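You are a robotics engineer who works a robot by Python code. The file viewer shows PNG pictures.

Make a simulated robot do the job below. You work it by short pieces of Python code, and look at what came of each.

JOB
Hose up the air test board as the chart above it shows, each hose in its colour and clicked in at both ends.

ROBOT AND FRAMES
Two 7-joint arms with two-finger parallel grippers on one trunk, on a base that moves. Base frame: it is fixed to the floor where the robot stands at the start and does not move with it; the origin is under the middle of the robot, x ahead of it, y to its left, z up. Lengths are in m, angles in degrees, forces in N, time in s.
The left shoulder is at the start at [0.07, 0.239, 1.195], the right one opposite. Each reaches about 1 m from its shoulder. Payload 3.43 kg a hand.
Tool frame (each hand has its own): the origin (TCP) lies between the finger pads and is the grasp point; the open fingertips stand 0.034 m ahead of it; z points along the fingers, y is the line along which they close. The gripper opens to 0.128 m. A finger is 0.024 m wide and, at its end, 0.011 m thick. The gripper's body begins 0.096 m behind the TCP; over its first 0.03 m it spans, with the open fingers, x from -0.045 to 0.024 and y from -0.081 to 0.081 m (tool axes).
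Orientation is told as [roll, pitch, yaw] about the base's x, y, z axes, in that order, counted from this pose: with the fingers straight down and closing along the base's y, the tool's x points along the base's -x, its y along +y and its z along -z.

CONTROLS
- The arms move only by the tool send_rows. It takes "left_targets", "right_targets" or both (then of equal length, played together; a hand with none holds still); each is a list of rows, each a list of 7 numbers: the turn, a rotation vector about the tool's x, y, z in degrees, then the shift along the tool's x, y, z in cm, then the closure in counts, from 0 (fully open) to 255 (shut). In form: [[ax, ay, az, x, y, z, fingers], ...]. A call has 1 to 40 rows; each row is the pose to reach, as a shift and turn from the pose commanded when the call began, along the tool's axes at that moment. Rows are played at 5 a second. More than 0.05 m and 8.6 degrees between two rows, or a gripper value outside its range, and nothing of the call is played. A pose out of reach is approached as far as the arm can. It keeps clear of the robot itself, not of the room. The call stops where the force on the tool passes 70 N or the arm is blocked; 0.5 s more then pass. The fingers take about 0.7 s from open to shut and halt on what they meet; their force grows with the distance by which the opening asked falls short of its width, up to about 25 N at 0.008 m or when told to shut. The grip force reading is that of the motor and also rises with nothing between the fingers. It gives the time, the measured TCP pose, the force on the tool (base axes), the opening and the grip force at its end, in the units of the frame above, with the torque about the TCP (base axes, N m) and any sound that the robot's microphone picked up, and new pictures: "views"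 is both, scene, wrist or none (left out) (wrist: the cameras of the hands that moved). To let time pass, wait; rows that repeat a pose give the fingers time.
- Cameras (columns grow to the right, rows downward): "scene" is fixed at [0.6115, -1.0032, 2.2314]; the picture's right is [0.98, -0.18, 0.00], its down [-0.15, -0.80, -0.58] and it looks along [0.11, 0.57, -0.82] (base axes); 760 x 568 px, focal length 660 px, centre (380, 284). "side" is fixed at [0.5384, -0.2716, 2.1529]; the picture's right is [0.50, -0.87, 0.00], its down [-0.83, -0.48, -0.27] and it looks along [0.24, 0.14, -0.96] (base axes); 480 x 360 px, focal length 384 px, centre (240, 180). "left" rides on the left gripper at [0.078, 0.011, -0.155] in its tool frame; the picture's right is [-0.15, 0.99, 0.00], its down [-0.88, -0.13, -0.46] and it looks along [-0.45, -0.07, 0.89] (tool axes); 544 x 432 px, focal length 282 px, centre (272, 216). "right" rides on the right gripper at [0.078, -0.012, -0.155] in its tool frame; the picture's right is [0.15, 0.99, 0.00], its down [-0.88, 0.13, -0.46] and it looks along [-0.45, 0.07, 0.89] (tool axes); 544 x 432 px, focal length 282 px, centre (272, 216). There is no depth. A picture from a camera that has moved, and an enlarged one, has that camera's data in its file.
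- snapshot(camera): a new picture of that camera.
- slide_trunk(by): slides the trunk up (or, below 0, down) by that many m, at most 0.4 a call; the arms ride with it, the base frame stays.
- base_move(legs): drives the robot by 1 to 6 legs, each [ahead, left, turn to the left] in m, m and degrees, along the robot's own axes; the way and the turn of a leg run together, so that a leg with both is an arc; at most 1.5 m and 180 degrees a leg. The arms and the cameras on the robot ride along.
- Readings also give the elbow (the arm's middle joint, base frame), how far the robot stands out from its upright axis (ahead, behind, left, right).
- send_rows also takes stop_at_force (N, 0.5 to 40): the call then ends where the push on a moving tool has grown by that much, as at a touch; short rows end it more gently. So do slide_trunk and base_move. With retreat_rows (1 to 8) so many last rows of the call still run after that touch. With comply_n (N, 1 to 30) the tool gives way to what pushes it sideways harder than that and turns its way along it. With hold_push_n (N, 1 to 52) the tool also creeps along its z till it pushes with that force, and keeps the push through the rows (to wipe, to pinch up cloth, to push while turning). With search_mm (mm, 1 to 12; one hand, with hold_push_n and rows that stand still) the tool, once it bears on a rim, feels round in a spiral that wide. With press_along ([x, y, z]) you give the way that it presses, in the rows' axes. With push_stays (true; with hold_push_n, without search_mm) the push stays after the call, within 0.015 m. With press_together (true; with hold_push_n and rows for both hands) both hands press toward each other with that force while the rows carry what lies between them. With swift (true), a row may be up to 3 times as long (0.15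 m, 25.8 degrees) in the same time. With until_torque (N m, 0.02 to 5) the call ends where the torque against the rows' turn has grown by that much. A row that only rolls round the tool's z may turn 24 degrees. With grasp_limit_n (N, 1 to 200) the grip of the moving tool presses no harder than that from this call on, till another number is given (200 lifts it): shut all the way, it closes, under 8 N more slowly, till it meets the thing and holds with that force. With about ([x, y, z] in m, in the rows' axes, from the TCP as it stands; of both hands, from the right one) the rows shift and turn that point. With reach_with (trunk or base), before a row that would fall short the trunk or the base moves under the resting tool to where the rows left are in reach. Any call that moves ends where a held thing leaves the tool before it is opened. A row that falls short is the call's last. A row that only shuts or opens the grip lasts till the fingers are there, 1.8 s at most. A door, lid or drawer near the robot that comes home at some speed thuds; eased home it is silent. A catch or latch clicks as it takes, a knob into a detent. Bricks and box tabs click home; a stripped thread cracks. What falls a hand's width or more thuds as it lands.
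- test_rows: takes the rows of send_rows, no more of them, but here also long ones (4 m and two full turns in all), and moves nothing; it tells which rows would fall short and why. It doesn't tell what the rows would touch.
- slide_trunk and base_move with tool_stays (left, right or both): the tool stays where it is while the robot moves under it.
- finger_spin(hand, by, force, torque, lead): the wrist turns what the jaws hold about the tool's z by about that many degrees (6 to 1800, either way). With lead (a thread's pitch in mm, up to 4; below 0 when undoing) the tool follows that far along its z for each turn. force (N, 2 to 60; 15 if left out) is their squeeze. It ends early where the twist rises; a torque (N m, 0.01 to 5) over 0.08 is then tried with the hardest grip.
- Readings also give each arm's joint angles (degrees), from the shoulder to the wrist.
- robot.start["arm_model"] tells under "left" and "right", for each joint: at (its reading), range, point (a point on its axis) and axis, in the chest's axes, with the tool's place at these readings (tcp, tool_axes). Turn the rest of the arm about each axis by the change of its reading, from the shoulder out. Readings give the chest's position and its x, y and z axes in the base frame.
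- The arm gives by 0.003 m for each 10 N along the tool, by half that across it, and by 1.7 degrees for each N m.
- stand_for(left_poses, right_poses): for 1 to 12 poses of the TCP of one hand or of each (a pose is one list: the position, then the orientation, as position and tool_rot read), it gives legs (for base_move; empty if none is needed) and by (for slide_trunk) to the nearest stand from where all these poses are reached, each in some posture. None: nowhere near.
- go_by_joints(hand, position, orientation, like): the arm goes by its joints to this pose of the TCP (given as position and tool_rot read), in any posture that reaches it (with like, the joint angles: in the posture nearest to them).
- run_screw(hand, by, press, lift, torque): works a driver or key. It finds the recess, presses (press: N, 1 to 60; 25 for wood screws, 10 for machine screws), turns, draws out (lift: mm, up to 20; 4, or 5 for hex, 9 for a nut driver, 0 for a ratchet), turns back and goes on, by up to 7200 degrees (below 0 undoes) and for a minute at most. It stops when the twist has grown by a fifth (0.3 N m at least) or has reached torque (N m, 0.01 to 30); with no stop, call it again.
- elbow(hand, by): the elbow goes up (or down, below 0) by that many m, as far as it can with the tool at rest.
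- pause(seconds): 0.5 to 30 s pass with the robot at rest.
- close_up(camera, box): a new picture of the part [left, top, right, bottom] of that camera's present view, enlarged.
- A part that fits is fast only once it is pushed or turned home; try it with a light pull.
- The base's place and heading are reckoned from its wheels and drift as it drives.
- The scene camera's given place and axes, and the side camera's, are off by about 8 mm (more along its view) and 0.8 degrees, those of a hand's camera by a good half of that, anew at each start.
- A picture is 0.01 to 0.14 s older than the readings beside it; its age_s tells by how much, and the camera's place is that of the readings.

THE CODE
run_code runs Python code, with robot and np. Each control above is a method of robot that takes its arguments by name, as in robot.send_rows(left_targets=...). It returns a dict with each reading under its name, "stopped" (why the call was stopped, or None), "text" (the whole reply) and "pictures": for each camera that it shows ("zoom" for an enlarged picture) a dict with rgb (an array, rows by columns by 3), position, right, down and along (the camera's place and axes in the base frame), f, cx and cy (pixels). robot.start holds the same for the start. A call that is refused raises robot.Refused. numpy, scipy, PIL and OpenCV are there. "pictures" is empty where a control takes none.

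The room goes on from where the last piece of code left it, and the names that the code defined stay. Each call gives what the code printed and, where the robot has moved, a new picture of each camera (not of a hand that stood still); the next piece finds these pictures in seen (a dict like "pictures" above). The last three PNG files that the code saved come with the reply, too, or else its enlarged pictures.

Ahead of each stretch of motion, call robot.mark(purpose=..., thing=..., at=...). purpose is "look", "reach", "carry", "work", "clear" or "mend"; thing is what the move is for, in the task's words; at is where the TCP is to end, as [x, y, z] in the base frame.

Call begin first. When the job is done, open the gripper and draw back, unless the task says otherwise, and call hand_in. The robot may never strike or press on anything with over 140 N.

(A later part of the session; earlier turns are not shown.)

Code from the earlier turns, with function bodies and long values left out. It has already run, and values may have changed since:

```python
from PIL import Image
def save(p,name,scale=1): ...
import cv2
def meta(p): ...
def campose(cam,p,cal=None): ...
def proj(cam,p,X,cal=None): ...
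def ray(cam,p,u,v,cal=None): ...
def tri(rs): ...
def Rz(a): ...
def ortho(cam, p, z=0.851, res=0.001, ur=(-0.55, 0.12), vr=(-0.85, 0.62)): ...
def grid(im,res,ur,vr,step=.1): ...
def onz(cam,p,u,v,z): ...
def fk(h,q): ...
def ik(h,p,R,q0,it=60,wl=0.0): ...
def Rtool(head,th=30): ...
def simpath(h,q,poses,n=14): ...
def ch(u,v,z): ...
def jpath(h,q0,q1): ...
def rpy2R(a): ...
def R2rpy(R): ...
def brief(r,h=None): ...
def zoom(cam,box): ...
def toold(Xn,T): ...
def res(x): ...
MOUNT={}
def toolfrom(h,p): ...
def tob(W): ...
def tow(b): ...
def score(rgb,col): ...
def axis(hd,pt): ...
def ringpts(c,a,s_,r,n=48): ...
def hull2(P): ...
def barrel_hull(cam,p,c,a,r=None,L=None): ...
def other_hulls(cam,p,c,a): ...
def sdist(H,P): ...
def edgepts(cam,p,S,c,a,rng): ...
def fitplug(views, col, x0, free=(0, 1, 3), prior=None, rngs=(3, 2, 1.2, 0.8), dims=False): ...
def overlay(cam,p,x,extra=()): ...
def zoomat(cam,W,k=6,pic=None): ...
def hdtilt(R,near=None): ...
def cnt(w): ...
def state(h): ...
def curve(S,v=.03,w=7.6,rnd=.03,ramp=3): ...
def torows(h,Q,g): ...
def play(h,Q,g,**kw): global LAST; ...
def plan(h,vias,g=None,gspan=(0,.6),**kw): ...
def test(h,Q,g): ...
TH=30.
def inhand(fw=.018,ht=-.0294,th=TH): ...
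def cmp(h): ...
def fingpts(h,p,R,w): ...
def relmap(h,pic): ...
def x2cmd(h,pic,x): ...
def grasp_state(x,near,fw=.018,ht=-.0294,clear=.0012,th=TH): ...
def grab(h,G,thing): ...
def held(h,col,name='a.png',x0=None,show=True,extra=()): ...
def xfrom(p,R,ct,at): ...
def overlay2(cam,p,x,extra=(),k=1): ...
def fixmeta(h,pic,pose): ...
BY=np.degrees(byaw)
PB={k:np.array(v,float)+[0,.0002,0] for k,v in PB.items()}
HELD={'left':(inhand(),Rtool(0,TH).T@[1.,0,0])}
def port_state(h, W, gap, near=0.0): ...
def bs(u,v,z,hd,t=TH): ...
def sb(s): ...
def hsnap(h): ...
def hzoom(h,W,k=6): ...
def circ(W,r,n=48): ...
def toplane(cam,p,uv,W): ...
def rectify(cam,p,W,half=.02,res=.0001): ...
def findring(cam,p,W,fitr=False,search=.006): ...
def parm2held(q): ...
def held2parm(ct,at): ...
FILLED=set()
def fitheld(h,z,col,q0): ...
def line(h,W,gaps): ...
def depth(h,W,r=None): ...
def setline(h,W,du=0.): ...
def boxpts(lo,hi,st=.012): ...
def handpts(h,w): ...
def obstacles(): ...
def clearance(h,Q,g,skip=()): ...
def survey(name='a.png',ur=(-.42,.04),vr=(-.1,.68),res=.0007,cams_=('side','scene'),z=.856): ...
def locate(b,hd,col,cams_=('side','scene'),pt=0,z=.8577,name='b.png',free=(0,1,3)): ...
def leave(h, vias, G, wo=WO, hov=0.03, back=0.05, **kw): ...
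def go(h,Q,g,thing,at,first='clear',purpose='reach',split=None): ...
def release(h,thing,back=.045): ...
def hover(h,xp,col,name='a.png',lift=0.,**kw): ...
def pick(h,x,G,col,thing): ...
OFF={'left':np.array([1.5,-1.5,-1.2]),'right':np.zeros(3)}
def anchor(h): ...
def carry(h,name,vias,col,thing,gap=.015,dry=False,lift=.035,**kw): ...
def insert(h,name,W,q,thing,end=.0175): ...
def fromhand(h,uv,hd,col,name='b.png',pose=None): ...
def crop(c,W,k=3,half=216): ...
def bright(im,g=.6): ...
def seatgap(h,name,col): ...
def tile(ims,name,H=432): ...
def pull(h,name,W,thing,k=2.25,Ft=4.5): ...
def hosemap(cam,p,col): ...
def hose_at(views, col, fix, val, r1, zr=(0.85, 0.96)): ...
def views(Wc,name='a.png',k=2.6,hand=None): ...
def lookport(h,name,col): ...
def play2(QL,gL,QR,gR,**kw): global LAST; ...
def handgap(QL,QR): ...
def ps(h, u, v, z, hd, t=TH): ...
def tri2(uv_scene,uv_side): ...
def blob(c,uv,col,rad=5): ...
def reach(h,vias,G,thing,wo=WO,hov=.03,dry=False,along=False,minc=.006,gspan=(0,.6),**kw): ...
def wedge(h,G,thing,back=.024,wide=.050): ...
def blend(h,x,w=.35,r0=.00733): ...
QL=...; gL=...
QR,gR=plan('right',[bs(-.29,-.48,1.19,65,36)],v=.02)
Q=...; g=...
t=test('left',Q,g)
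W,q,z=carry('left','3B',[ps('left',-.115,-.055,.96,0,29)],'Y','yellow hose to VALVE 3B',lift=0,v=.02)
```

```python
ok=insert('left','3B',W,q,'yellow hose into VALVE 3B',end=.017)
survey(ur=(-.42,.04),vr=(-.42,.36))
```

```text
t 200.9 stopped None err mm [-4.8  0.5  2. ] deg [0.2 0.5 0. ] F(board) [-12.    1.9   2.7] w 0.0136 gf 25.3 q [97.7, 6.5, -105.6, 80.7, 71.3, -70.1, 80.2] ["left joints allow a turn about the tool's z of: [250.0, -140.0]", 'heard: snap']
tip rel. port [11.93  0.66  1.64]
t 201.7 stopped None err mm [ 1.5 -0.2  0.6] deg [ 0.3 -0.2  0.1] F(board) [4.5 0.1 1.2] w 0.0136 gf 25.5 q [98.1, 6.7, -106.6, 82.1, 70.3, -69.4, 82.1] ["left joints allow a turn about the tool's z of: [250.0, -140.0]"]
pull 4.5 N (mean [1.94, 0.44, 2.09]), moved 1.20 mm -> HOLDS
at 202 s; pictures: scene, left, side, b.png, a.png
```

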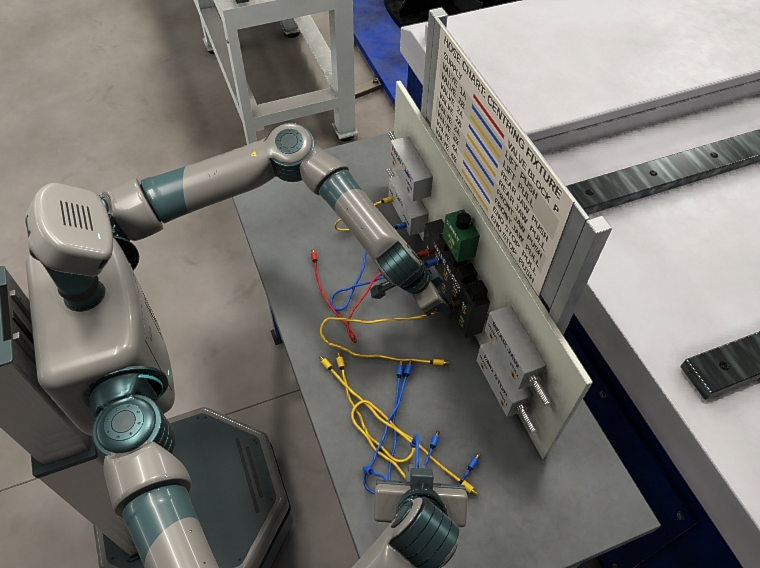

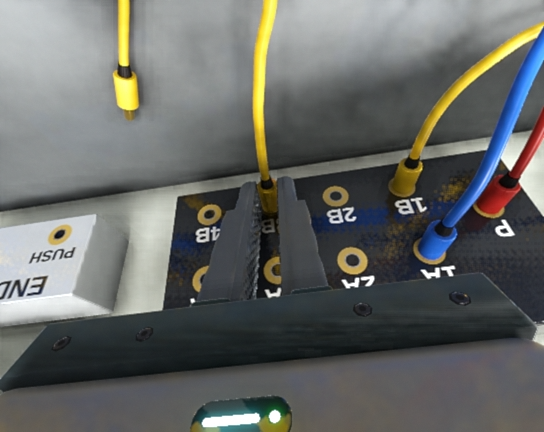

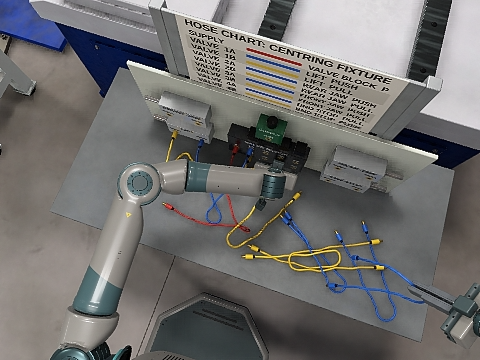

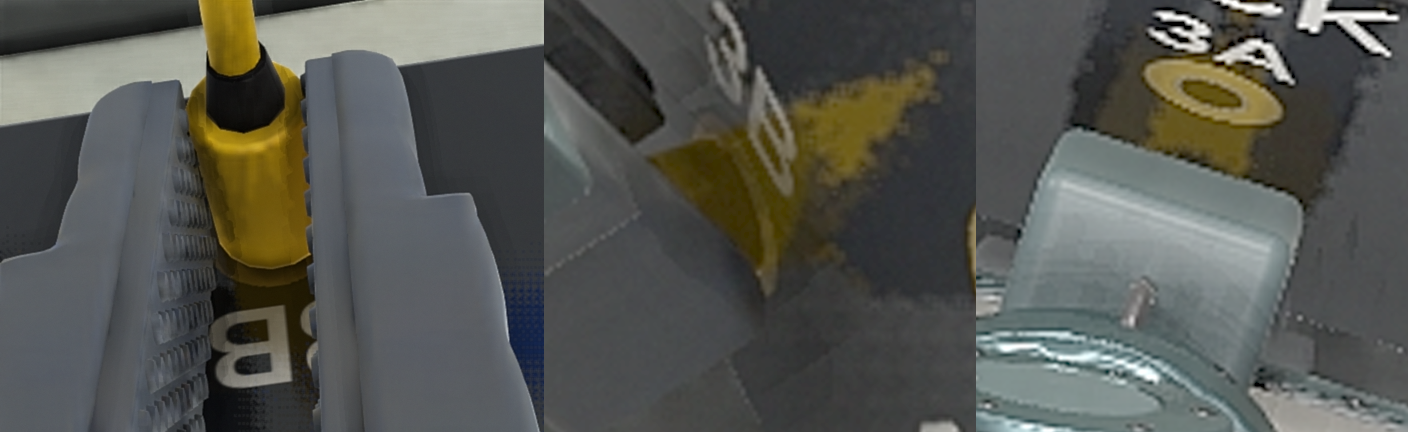

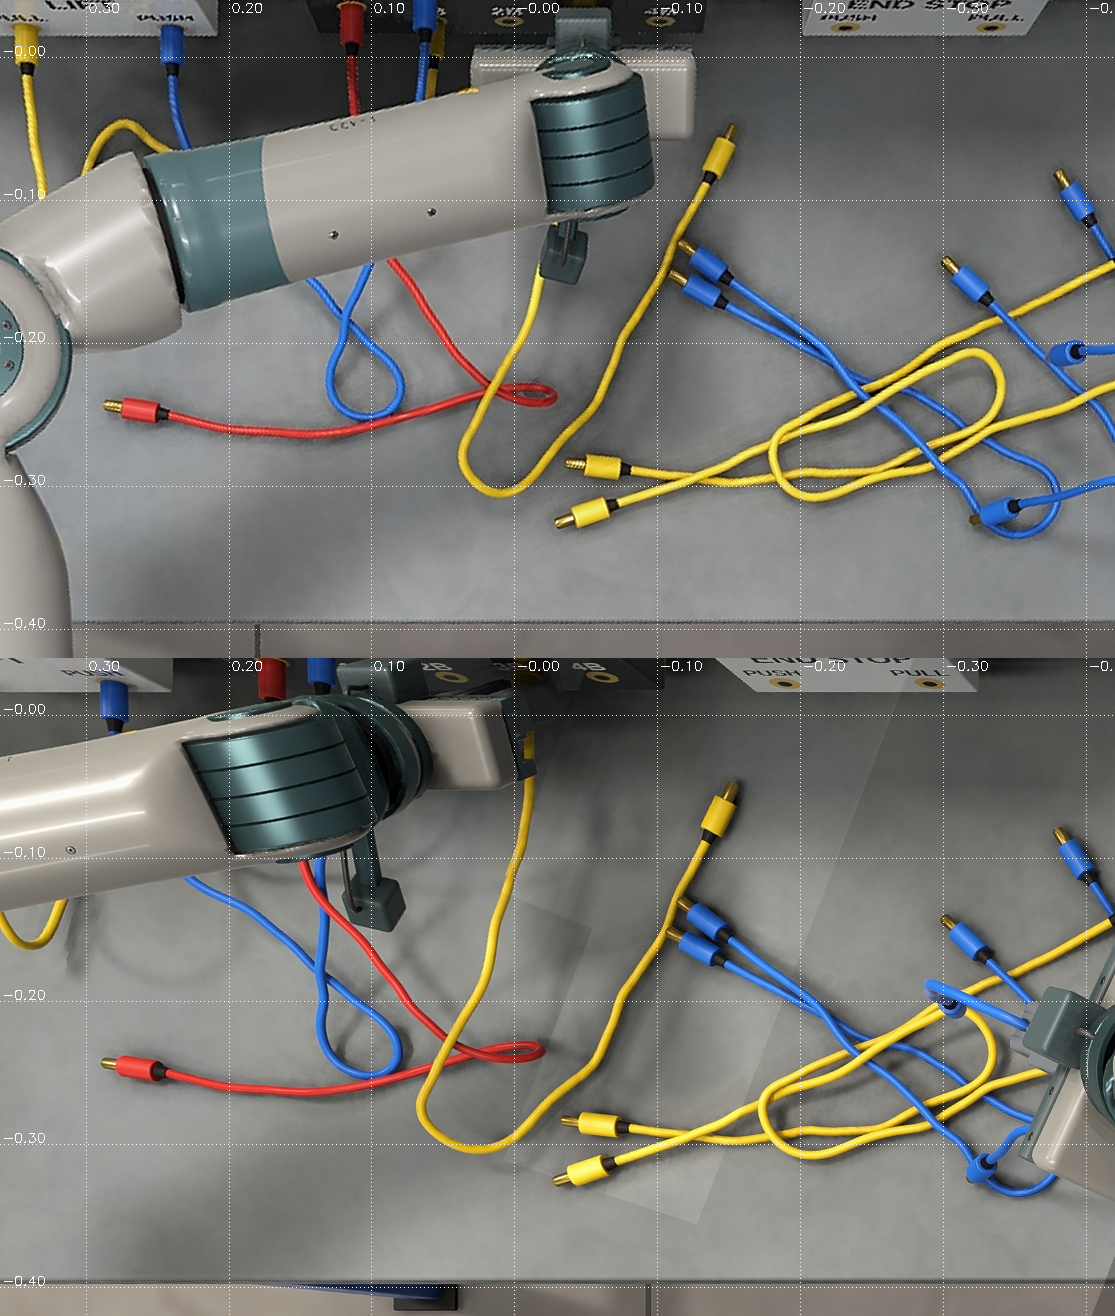

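```python
xp=fromhand('left',(126,91),-23,'Y'); xp[4]=0
G=grasp_state(xp,BY-23); print(sb(G))
release('left','yellow hose at VALVE 3B')
reach('left',[bs(-.08,-.11,1.0,-15)],G,'yellow hose, second plug')
x,G=hover('left',xp,'Y')
```

```text
plug [-0.07   -0.1439  0.858 ] -25.9 -1.5 r 7.33 {'n': [67], 'med': 0.017465838524054277}
[ -0.0862  -0.1361   0.8874 -25.921   30.    ]
t 203.3 stopped None err mm [-1.1 -1.2  1. ] deg [0.1 0.2 0.1] F(board) [ 0.1 -0.4  0.4] w 0.0277 gf 0.0 q [101.3, 8.2, -104.1, 87.2, 72.6, -73.2, 83.7] ["left joints allow a turn about the tool's z of: [250.0, -140.0]"]
near: {'valve': (0.0292, 0), 'plug3B': (0.0252, 0)}
9 rows: every row is in reach
t 205.5 stopped None err mm [-0.4  1.4  0.9] deg [-0.1  0.3  0.2] F(board) [-0.5 -0.5 -0.7] w 0.0277 gf 0.1 q [94.0, 4.4, -105.9, 87.5, 66.4, -60.0, 67.4] ["left joints allow a turn about the tool's z of: [250.0, -150.0]"]
plug [-0.069  -0.1454  0.8571] -25.9 -1.4 r 7.37 {'n': [67], 'med': 0.017468377208648016} move [  1.6  -1.8 -30.5] [ 0.  -1.4]
at 205 s; pictures: scene, left, side, b.png, a.png
```

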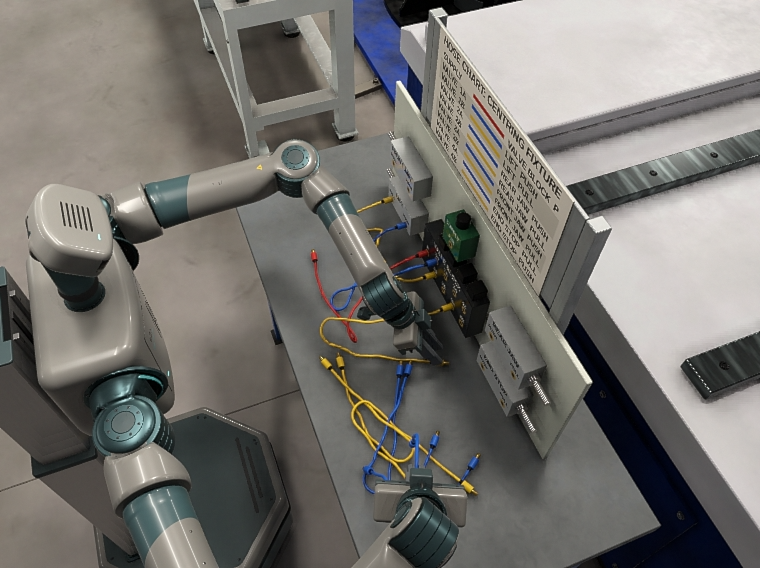

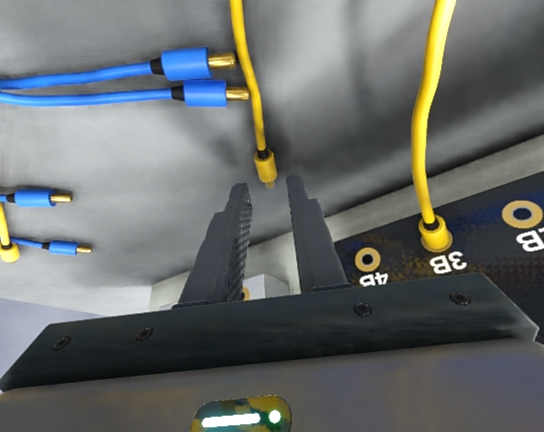

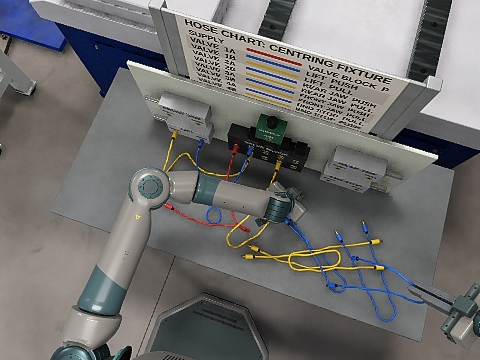

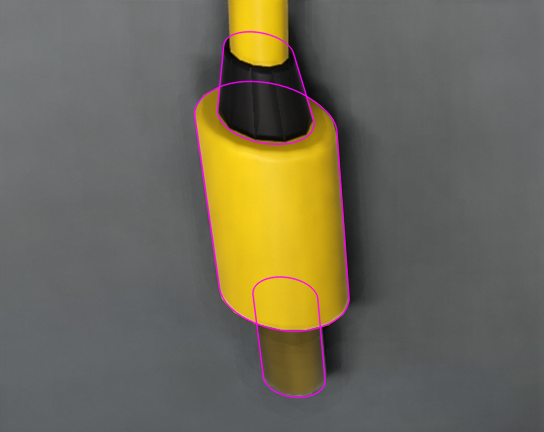

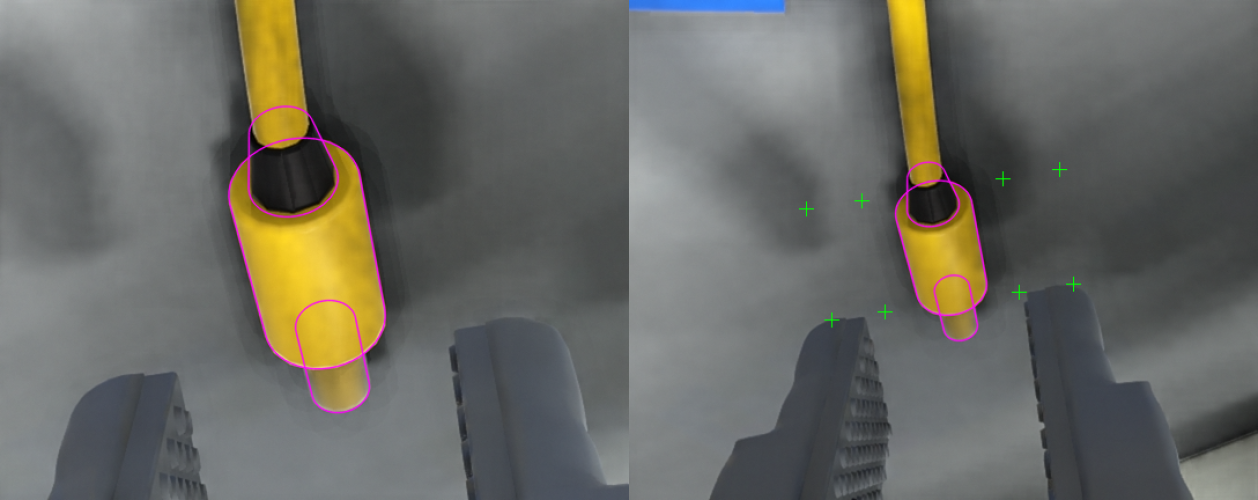

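```python
import inspect
print(PB, FILLED, OFF, HELD, TH)
print(sb(state('left')), sb(state('right')))
```

```text
{'P': array([0.    , 0.1002, 0.9557]), 'AIR': array([0.    , 0.0002, 1.103 ]), '1A': array([0.    , 0.0502, 0.9826]), '1B': array([0.    , 0.0502, 0.929 ]), '2A': array([0.    , 0.0002, 0.9826]), '2B': array([0.    , 0.0002, 0.929 ]), '3A': array([ 0.    , -0.0498,  0.9826]), '3B': array([ 0.    , -0.0498,  0.929 ]), '4A': array([ 0.    , -0.0998,  0.9826]), '4B': array([ 0.    , -0.0998,  0.929 ]), 'LPUSH': array([-0.005 ,  0.2222,  0.9306]), 'LPULL': array([-0.005 ,  0.3182,  0.9306]), 'FPUSH': array([-0.005 ,  0.2222,  1.0604]), 'FPULL': array([-0.005 ,  0.3182,  1.0604]), 'RPUSH': array([-0.005 , -0.2218,  1.0604]), 'RPULL': array([-0.005 , -0.3178,  1.0604]), 'EPUSH': array([-0.005 , -0.2218,  0.9306]), 'EPULL': array([-0.005 , -0.3178,  0.9306])} {'1A', 'LPUSH', 'P', '3B', 'LPULL', '1B'} {'left': array([ 1.7, -1. , -0.3]), 'right': array([0., 0., 0.])} {'left': (array([-0.0009, -0.0002,  0.0345]), array([-0.8747,  0.    ,  0.4847]))} 30.0
[ -0.0862  -0.1361   0.9174 -25.921   30.    ] [-0.29 -0.48  1.19 65.   36.  ]
at 205 s; pictures: none, as the robot has not moved
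```

```python
r=robot.snapshot(camera='scene'); im=r['pictures']['scene']['rgb']; Image.fromarray(cv2.resize(im.astype(np.uint8),None,fx=1.8,fy=1.8,interpolation=cv2.INTER_CUBIC)).save('s1.png')
r=robot.snapshot(camera='side'); im=r['pictures']['side']['rgb']; Image.fromarray(cv2.resize(im.astype(np.uint8),None,fx=2.6,fy=2.6,interpolation=cv2.INTER_CUBIC)).save('s2.png')
r=robot.snapshot(camera='left'); im=r['pictures']['left']['rgb']; Image.fromarray(cv2.resize(im.astype(np.uint8),None,fx=2,fy=2,interpolation=cv2.INTER_CUBIC)).save('s3.png')
```

```text
at 205 s; pictures: s1.png, s2.png, s3.png
```

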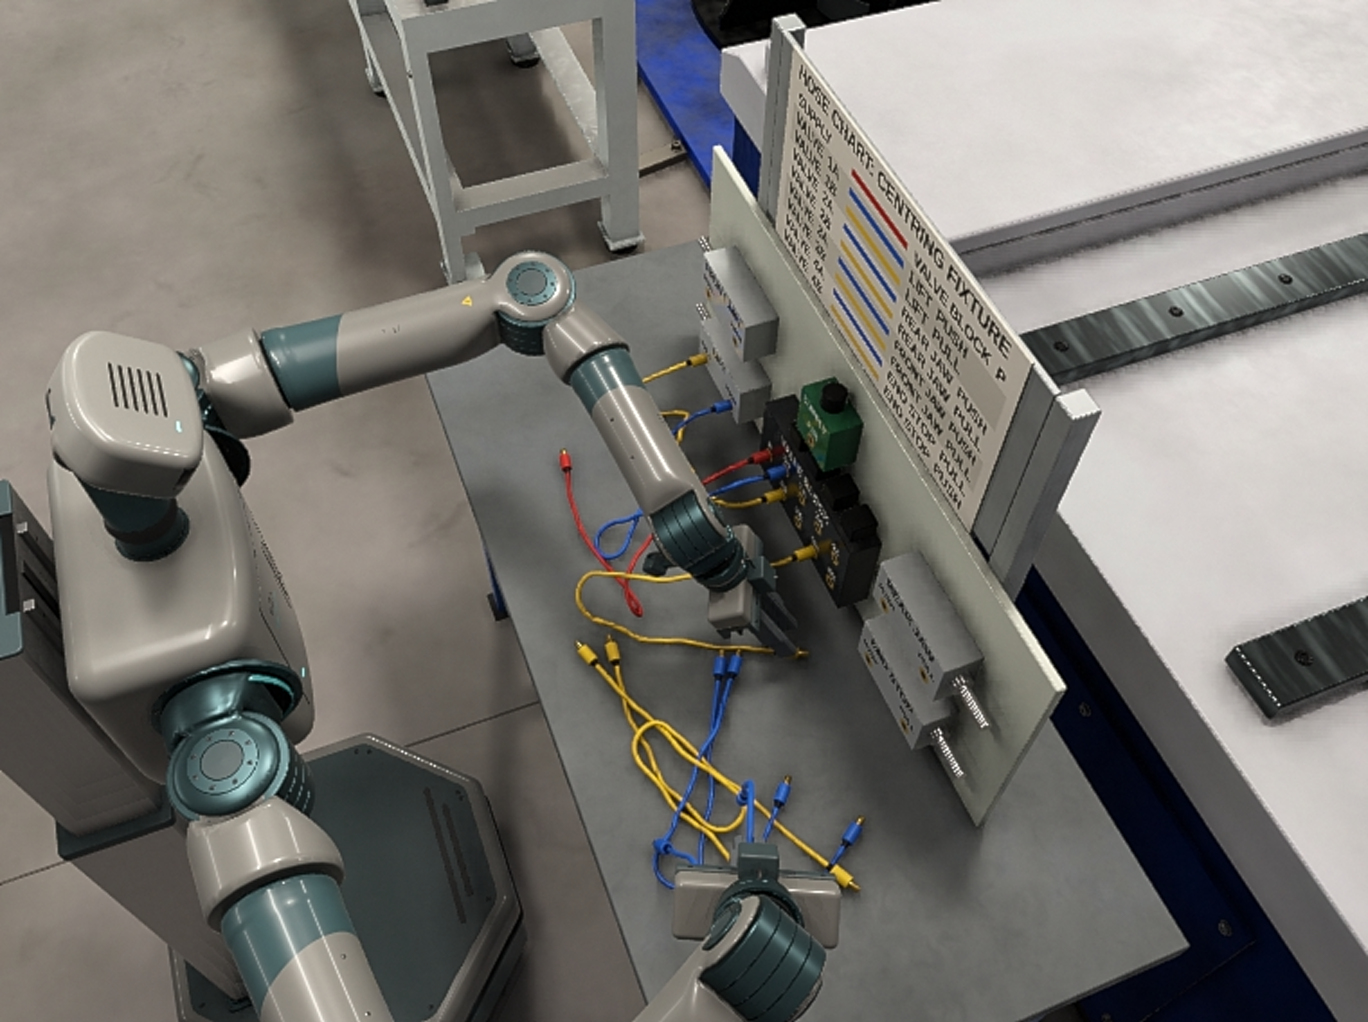

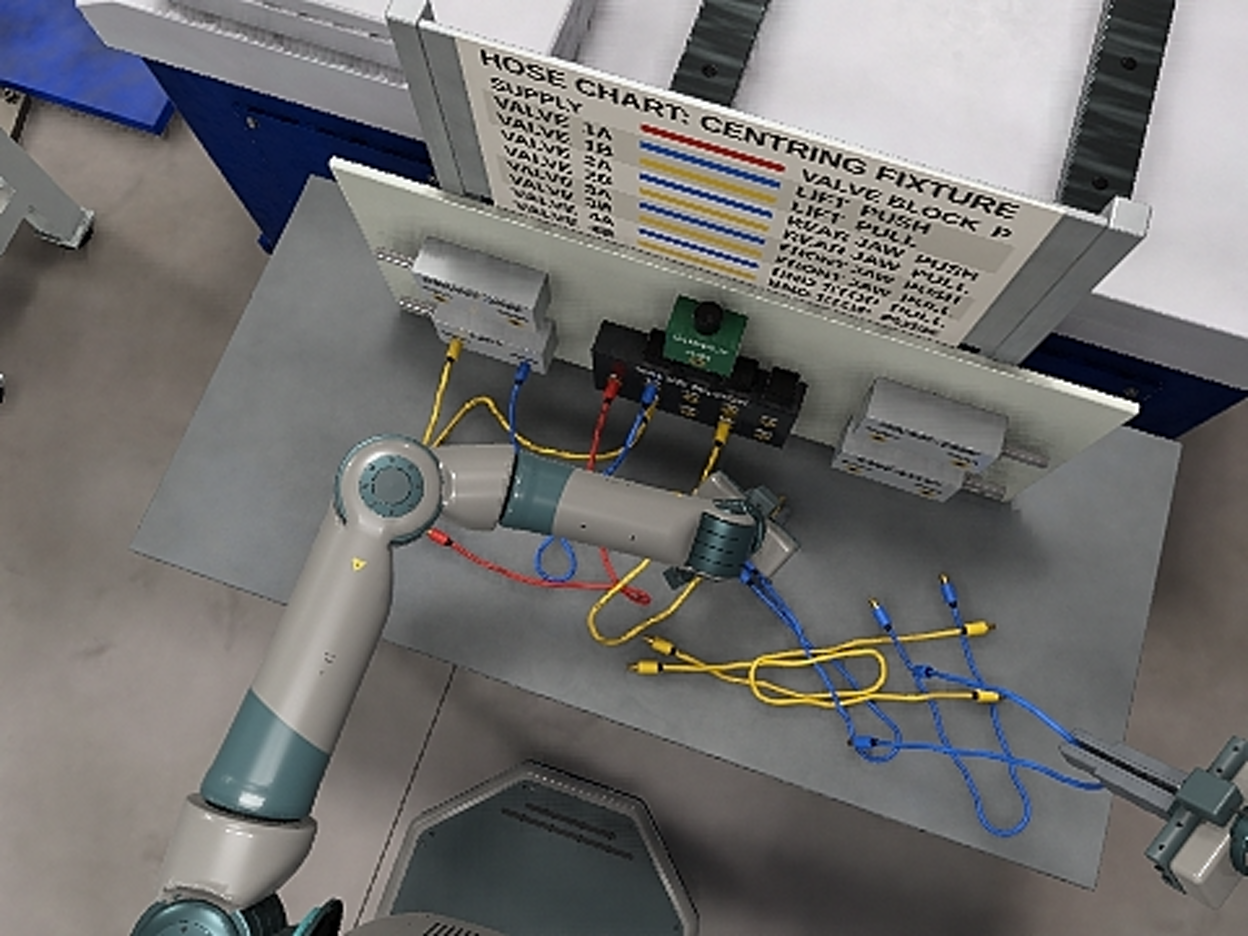

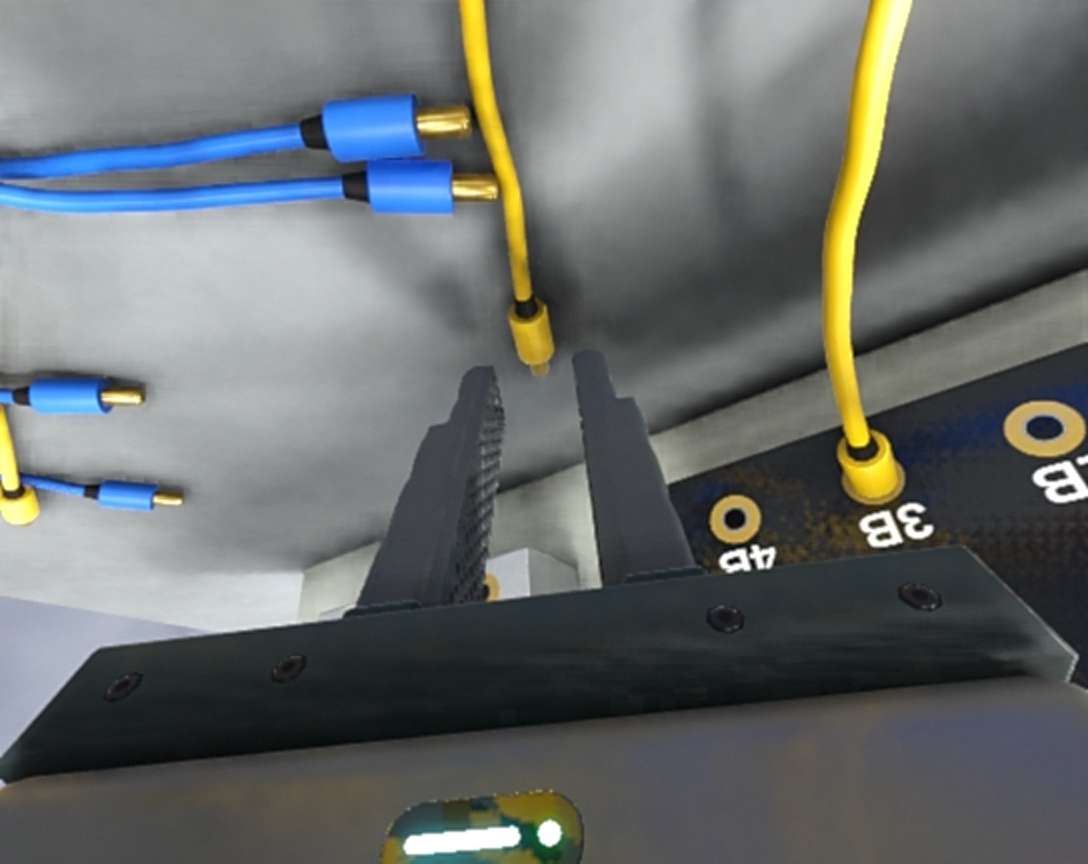

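```python
q=pick('left',x,G,'Y','yellow hose, free plug (3B - FRONT JAW PULL)')
h='left'
vias=[ps(h,-.10,-.12,1.00,-22),ps(h,-.16,.0,1.09,-8),ps(h,-.16,.17,1.10,6),ps(h,-.12,.29,1.075,4)]
carry(h,'FPULL',vias,'Y','yellow hose to FRONT JAW PULL',dry=True)
```

```text
t 207.8 stopped None err mm [0.7 0.5 1.5] deg [-0.   0.2  0.2] F(board) [ 0.8 -0.7  1.1] w 0.0134 gf 25.2 q [91.9, 3.2, -107.8, 84.8, 66.2, -58.2, 66.8] ["left joints allow a turn about the tool's z of: [240.0, -150.0]"]
planned [ 18.    0.  -29.4] [ 0. -0.] held [ 17.32  -0.19 -30.27] [-0.6  0.8] {'n': 49, 'med': 0.45}
near: {'cyl11.0': (0.0285, 25)}
26 rows: every row is in reach
at 208 s; pictures: scene, left, side, b.png
```

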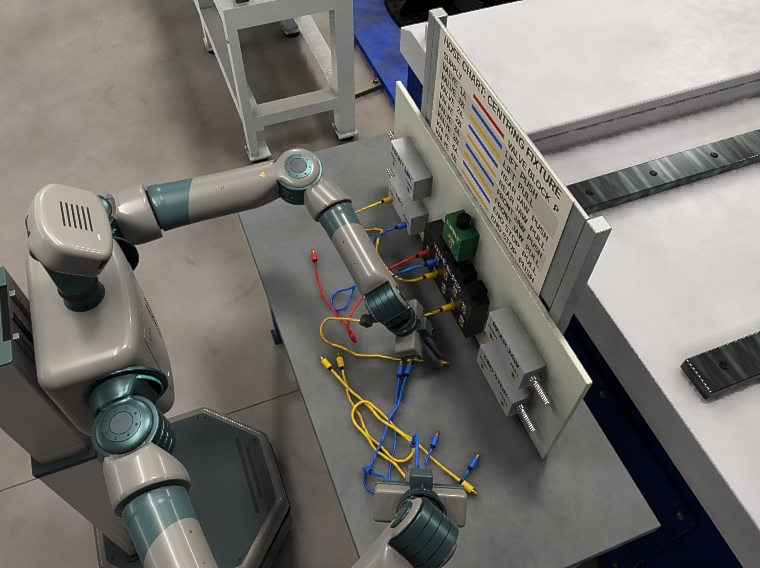

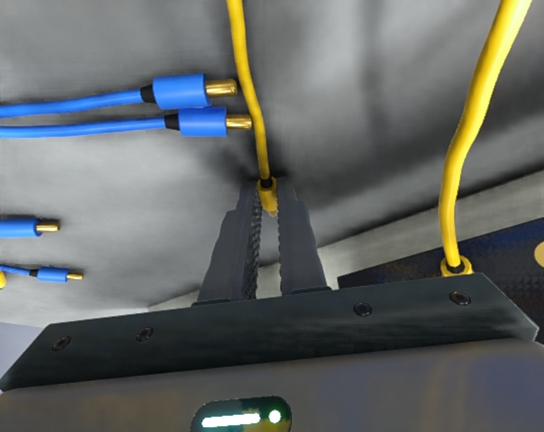

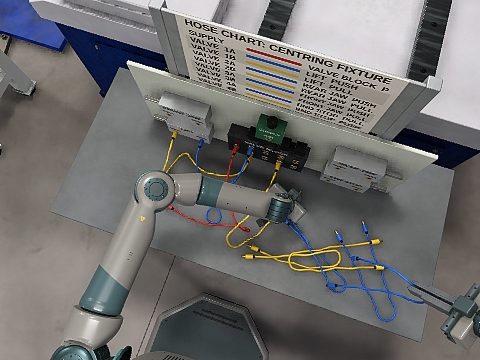

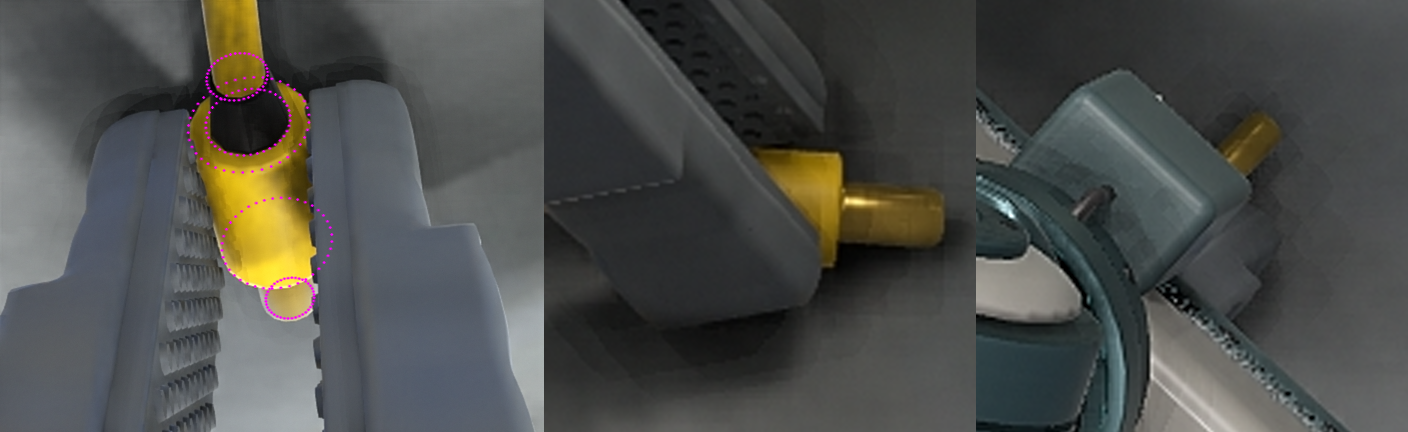

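```python
W,q,z=carry(h,'FPULL',vias,'Y','yellow hose to FRONT JAW PULL')
```

```text
near: {'cyl11.0': (0.0285, 25)}
26 rows: every row is in reach
t 213.6 stopped None err mm [ 0.   1.  -1.1] deg [0.1 0.2 0. ] F(board) [-0.2  0.1  0.6] w 0.0134 gf 25.1 q [111.5, 51.1, -104.4, 101.0, 80.9, -71.0, 52.0] ["left joints allow a turn about the tool's z of: [220.0, -120.0]"]
held [ 17.41  -0.1  -30.17] [-0.2  1.5] {'n': 49, 'med': 0.49}
ports [('FPUSH', 120), ('FPULL', 77)]
board offset mm [ 2.95 -2.03  0.33] prior [ 1.7 -2.   0.8] rot deg [0.07 0.01 0.03] res 0.3
at 214 s; pictures: scene, left, side, a.png
```

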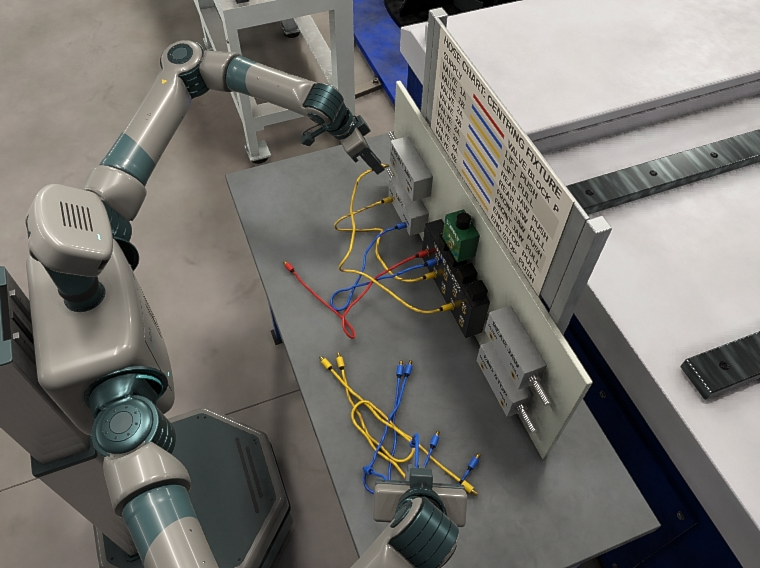

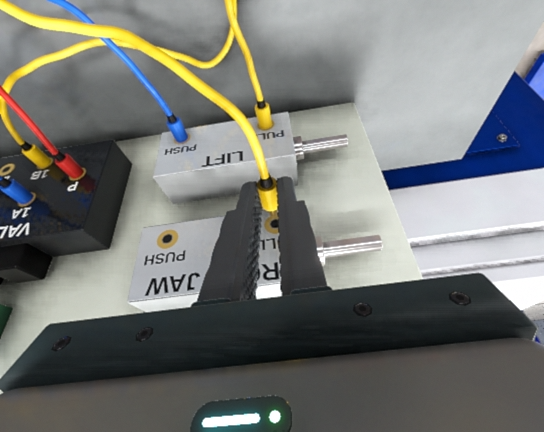

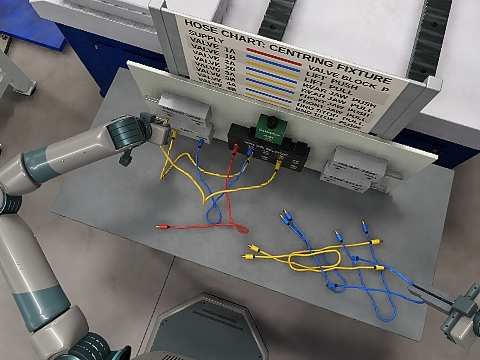

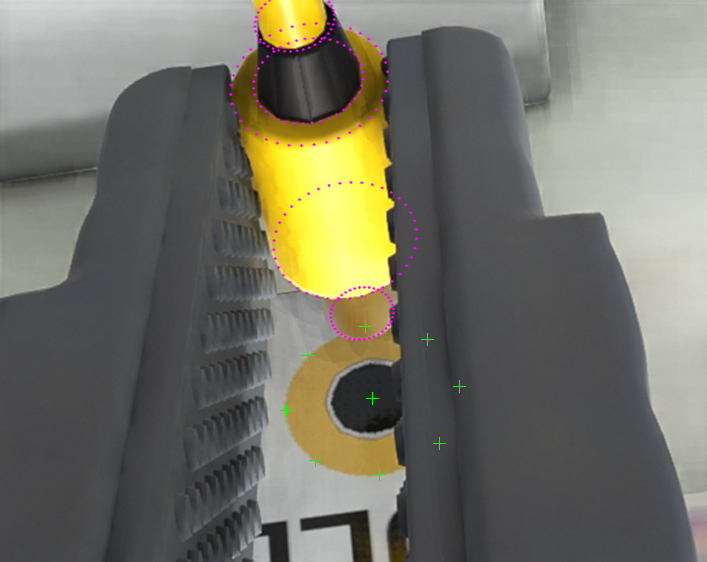

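```python
ok=insert(h,'FPULL',W,q,'yellow hose into FRONT JAW PULL',end=.017); print(ok)
```

```text
t 217.2 stopped None err mm [-5.7  0.1  0.1] deg [0.  1.2 0.2] F(board) [-16.5  -0.3   1. ] w 0.0134 gf 25.5 q [110.1, 47.2, -104.1, 92.8, 83.7, -70.9, 47.2] ["left joints allow a turn about the tool's z of: [220.0, -120.0]", 'heard: snap']
tip rel. port [10.65  0.37 -0.7 ]
False
at 217 s; pictures: scene, left, side
```

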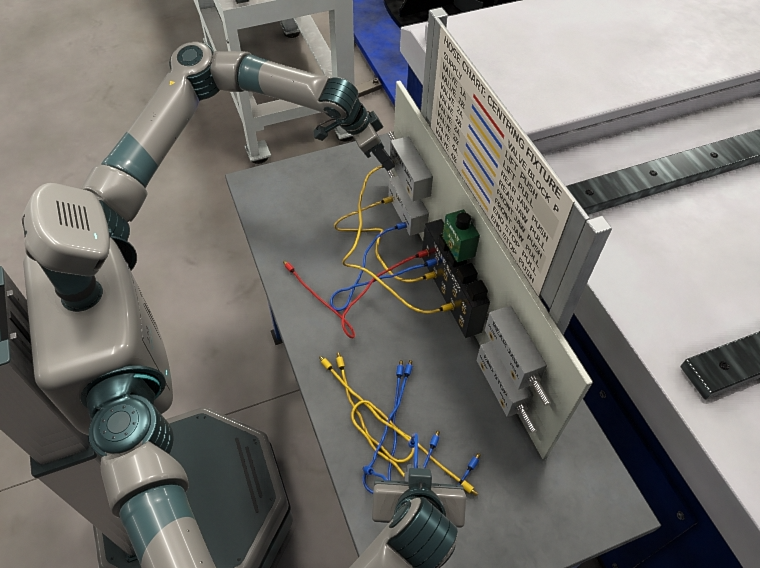

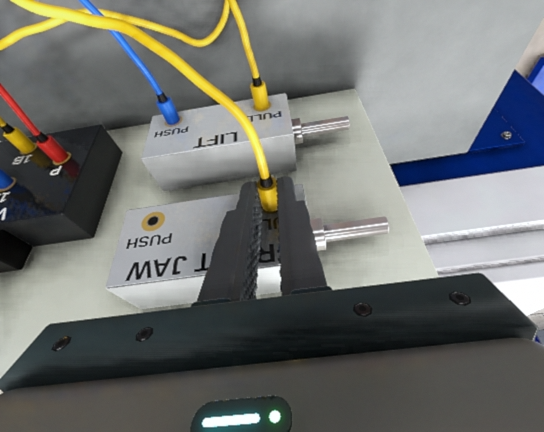

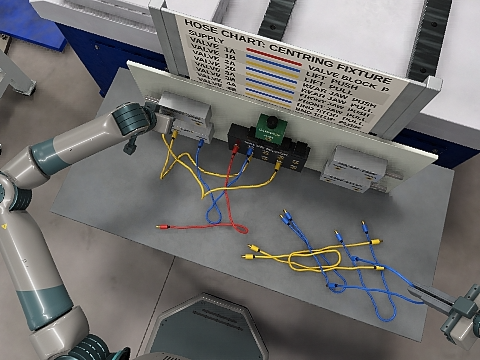

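```python
ok=pull(h,'FPULL',W,'yellow hose in FRONT JAW PULL'); print(ok, FILLED)
```

```text
t 218.1 stopped None err mm [3.  0.7 0.9] deg [ 0.3 -0.4  0. ] F(board) [ 5.2 -0.5  0.9] w 0.0134 gf 25.0 q [110.3, 48.4, -104.0, 95.4, 81.6, -70.3, 49.1] ["left joints allow a turn about the tool's z of: [220.0, -120.0]"]
pull 5.2 N (mean [3.54, 0.65, 0.82]), moved 0.43 mm -> HOLDS
True {'1A', 'LPUSH', 'P', '3B', 'FPULL', 'LPULL', '1B'}
at 219 s; pictures: scene, side, b.png
```

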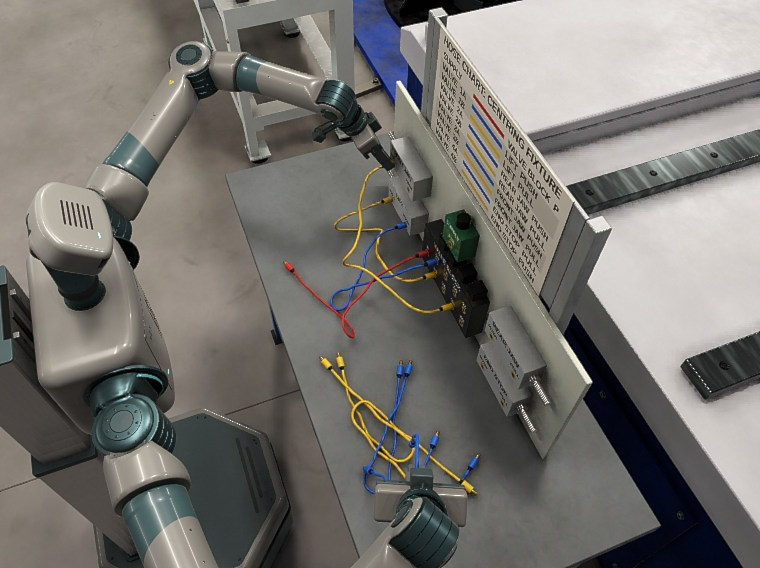

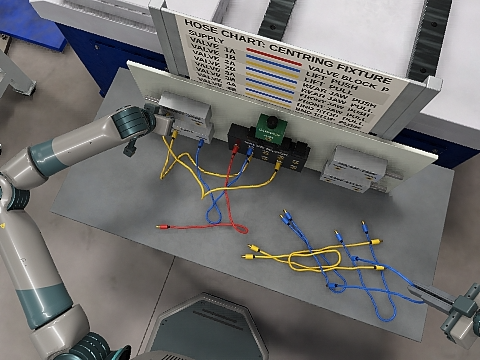

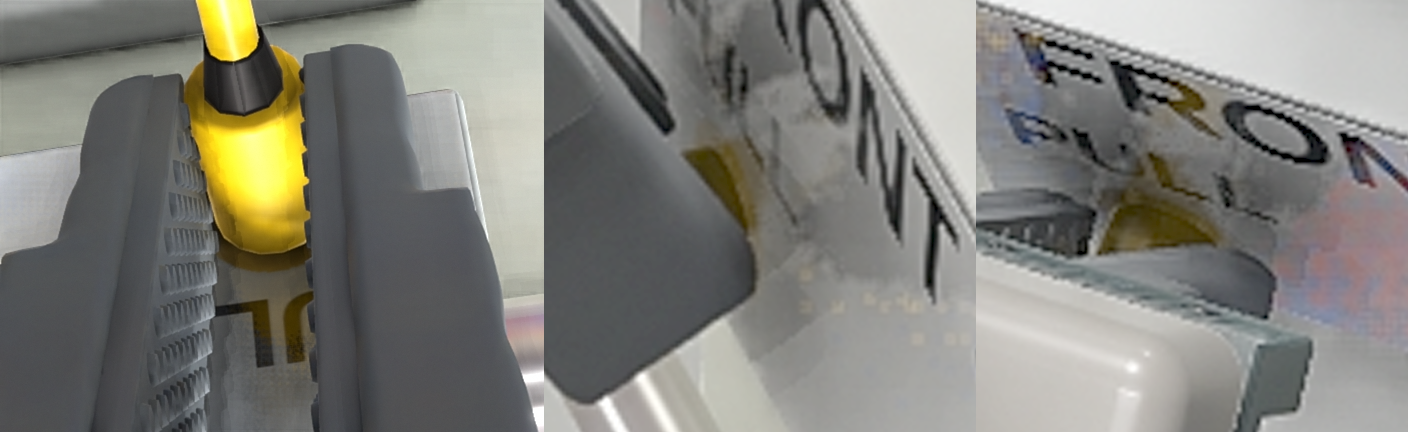

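```python
Wc=tow([-.24,-.38,1.08])
ims=[zoomat('side',Wc,2.4)['rgb'].astype(np.uint8),zoomat('scene',Wc,3)['rgb'].astype(np.uint8)]
tile(ims,'a.png',700)
Image.fromarray(cv2.resize(hsnap('right')['rgb'].astype(np.uint8),None,fx=2,fy=2,interpolation=cv2.INTER_CUBIC)).save('b.png')
```

```text
at 219 s; pictures: a.png, b.png
```

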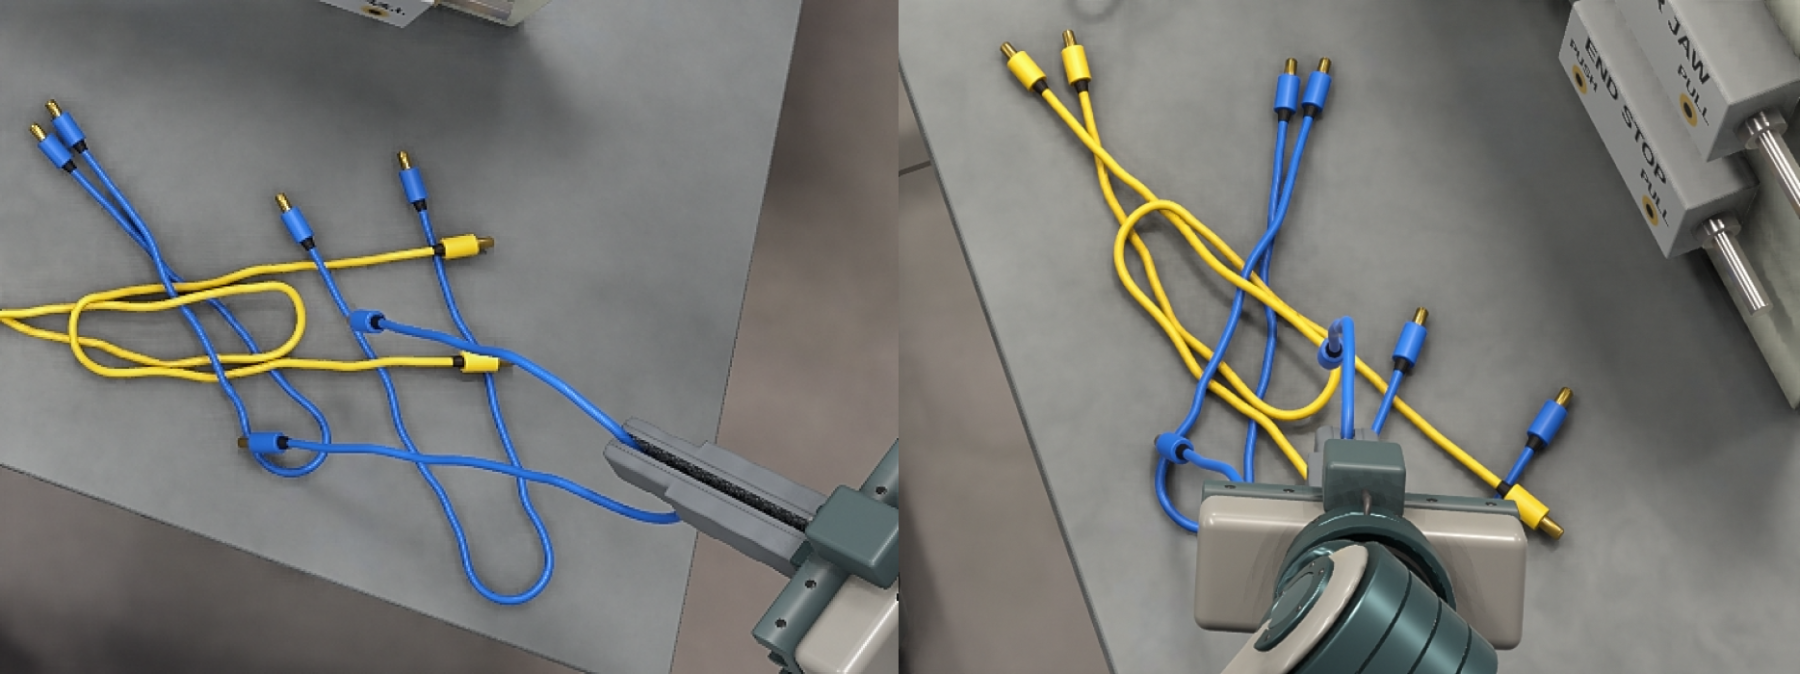

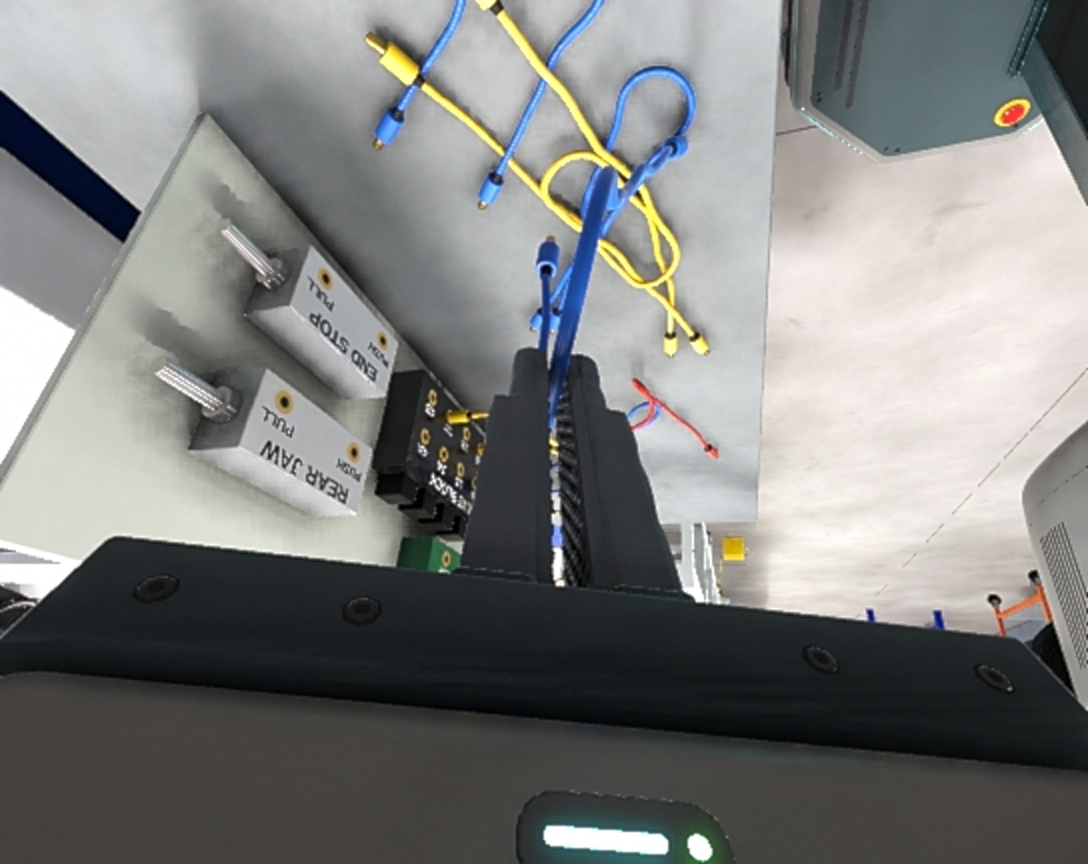

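```python
SN={'side':zoomat('side',Wc,2.4),'scene':zoomat('scene',Wc,3)}
ks={c:SN[c]['rgb'].shape[0]/674 for c in SN}; print(ks)
def T(a,b): return tri2(np.array([a[0]-899,a[1]])*ks['scene'],np.array(b)*ks['side'])
print('long',T((1172,447),(265,443)),'collar',T((1188,455),(284,442)),'pin',T((1156,438),(240,441)))
print('short',T((1331,353),(366,322)))
print(MOUNT)
```

```text
{'side': 0.5341246290801187, 'scene': 0.8427299703264095}
long (array([-0.3208, -0.3328,  0.8774]), 0.5) collar (array([-0.3157, -0.3436,  0.8861]), 0.3) pin (array([-0.3249, -0.3187,  0.8613]), 1.5)
short (array([-0.2334, -0.3522,  0.9888]), 0.1)
{'left': (array([ 0.078 ,  0.0115, -0.155 ]), array([[-0.1459, -0.8818, -0.4485],
       [ 0.9893, -0.13  , -0.0661],
       [ 0.    , -0.4534,  0.8913]])), 'right': (array([ 0.078 , -0.0115, -0.155 ]), array([[ 0.1459, -0.8818, -0.4485],
       [ 0.9893,  0.13  ,  0.0661],
       [ 0.    , -0.4534,  0.8913]]))}
at 219 s; pictures: 750_zoom.png, 752_zoom.png
```

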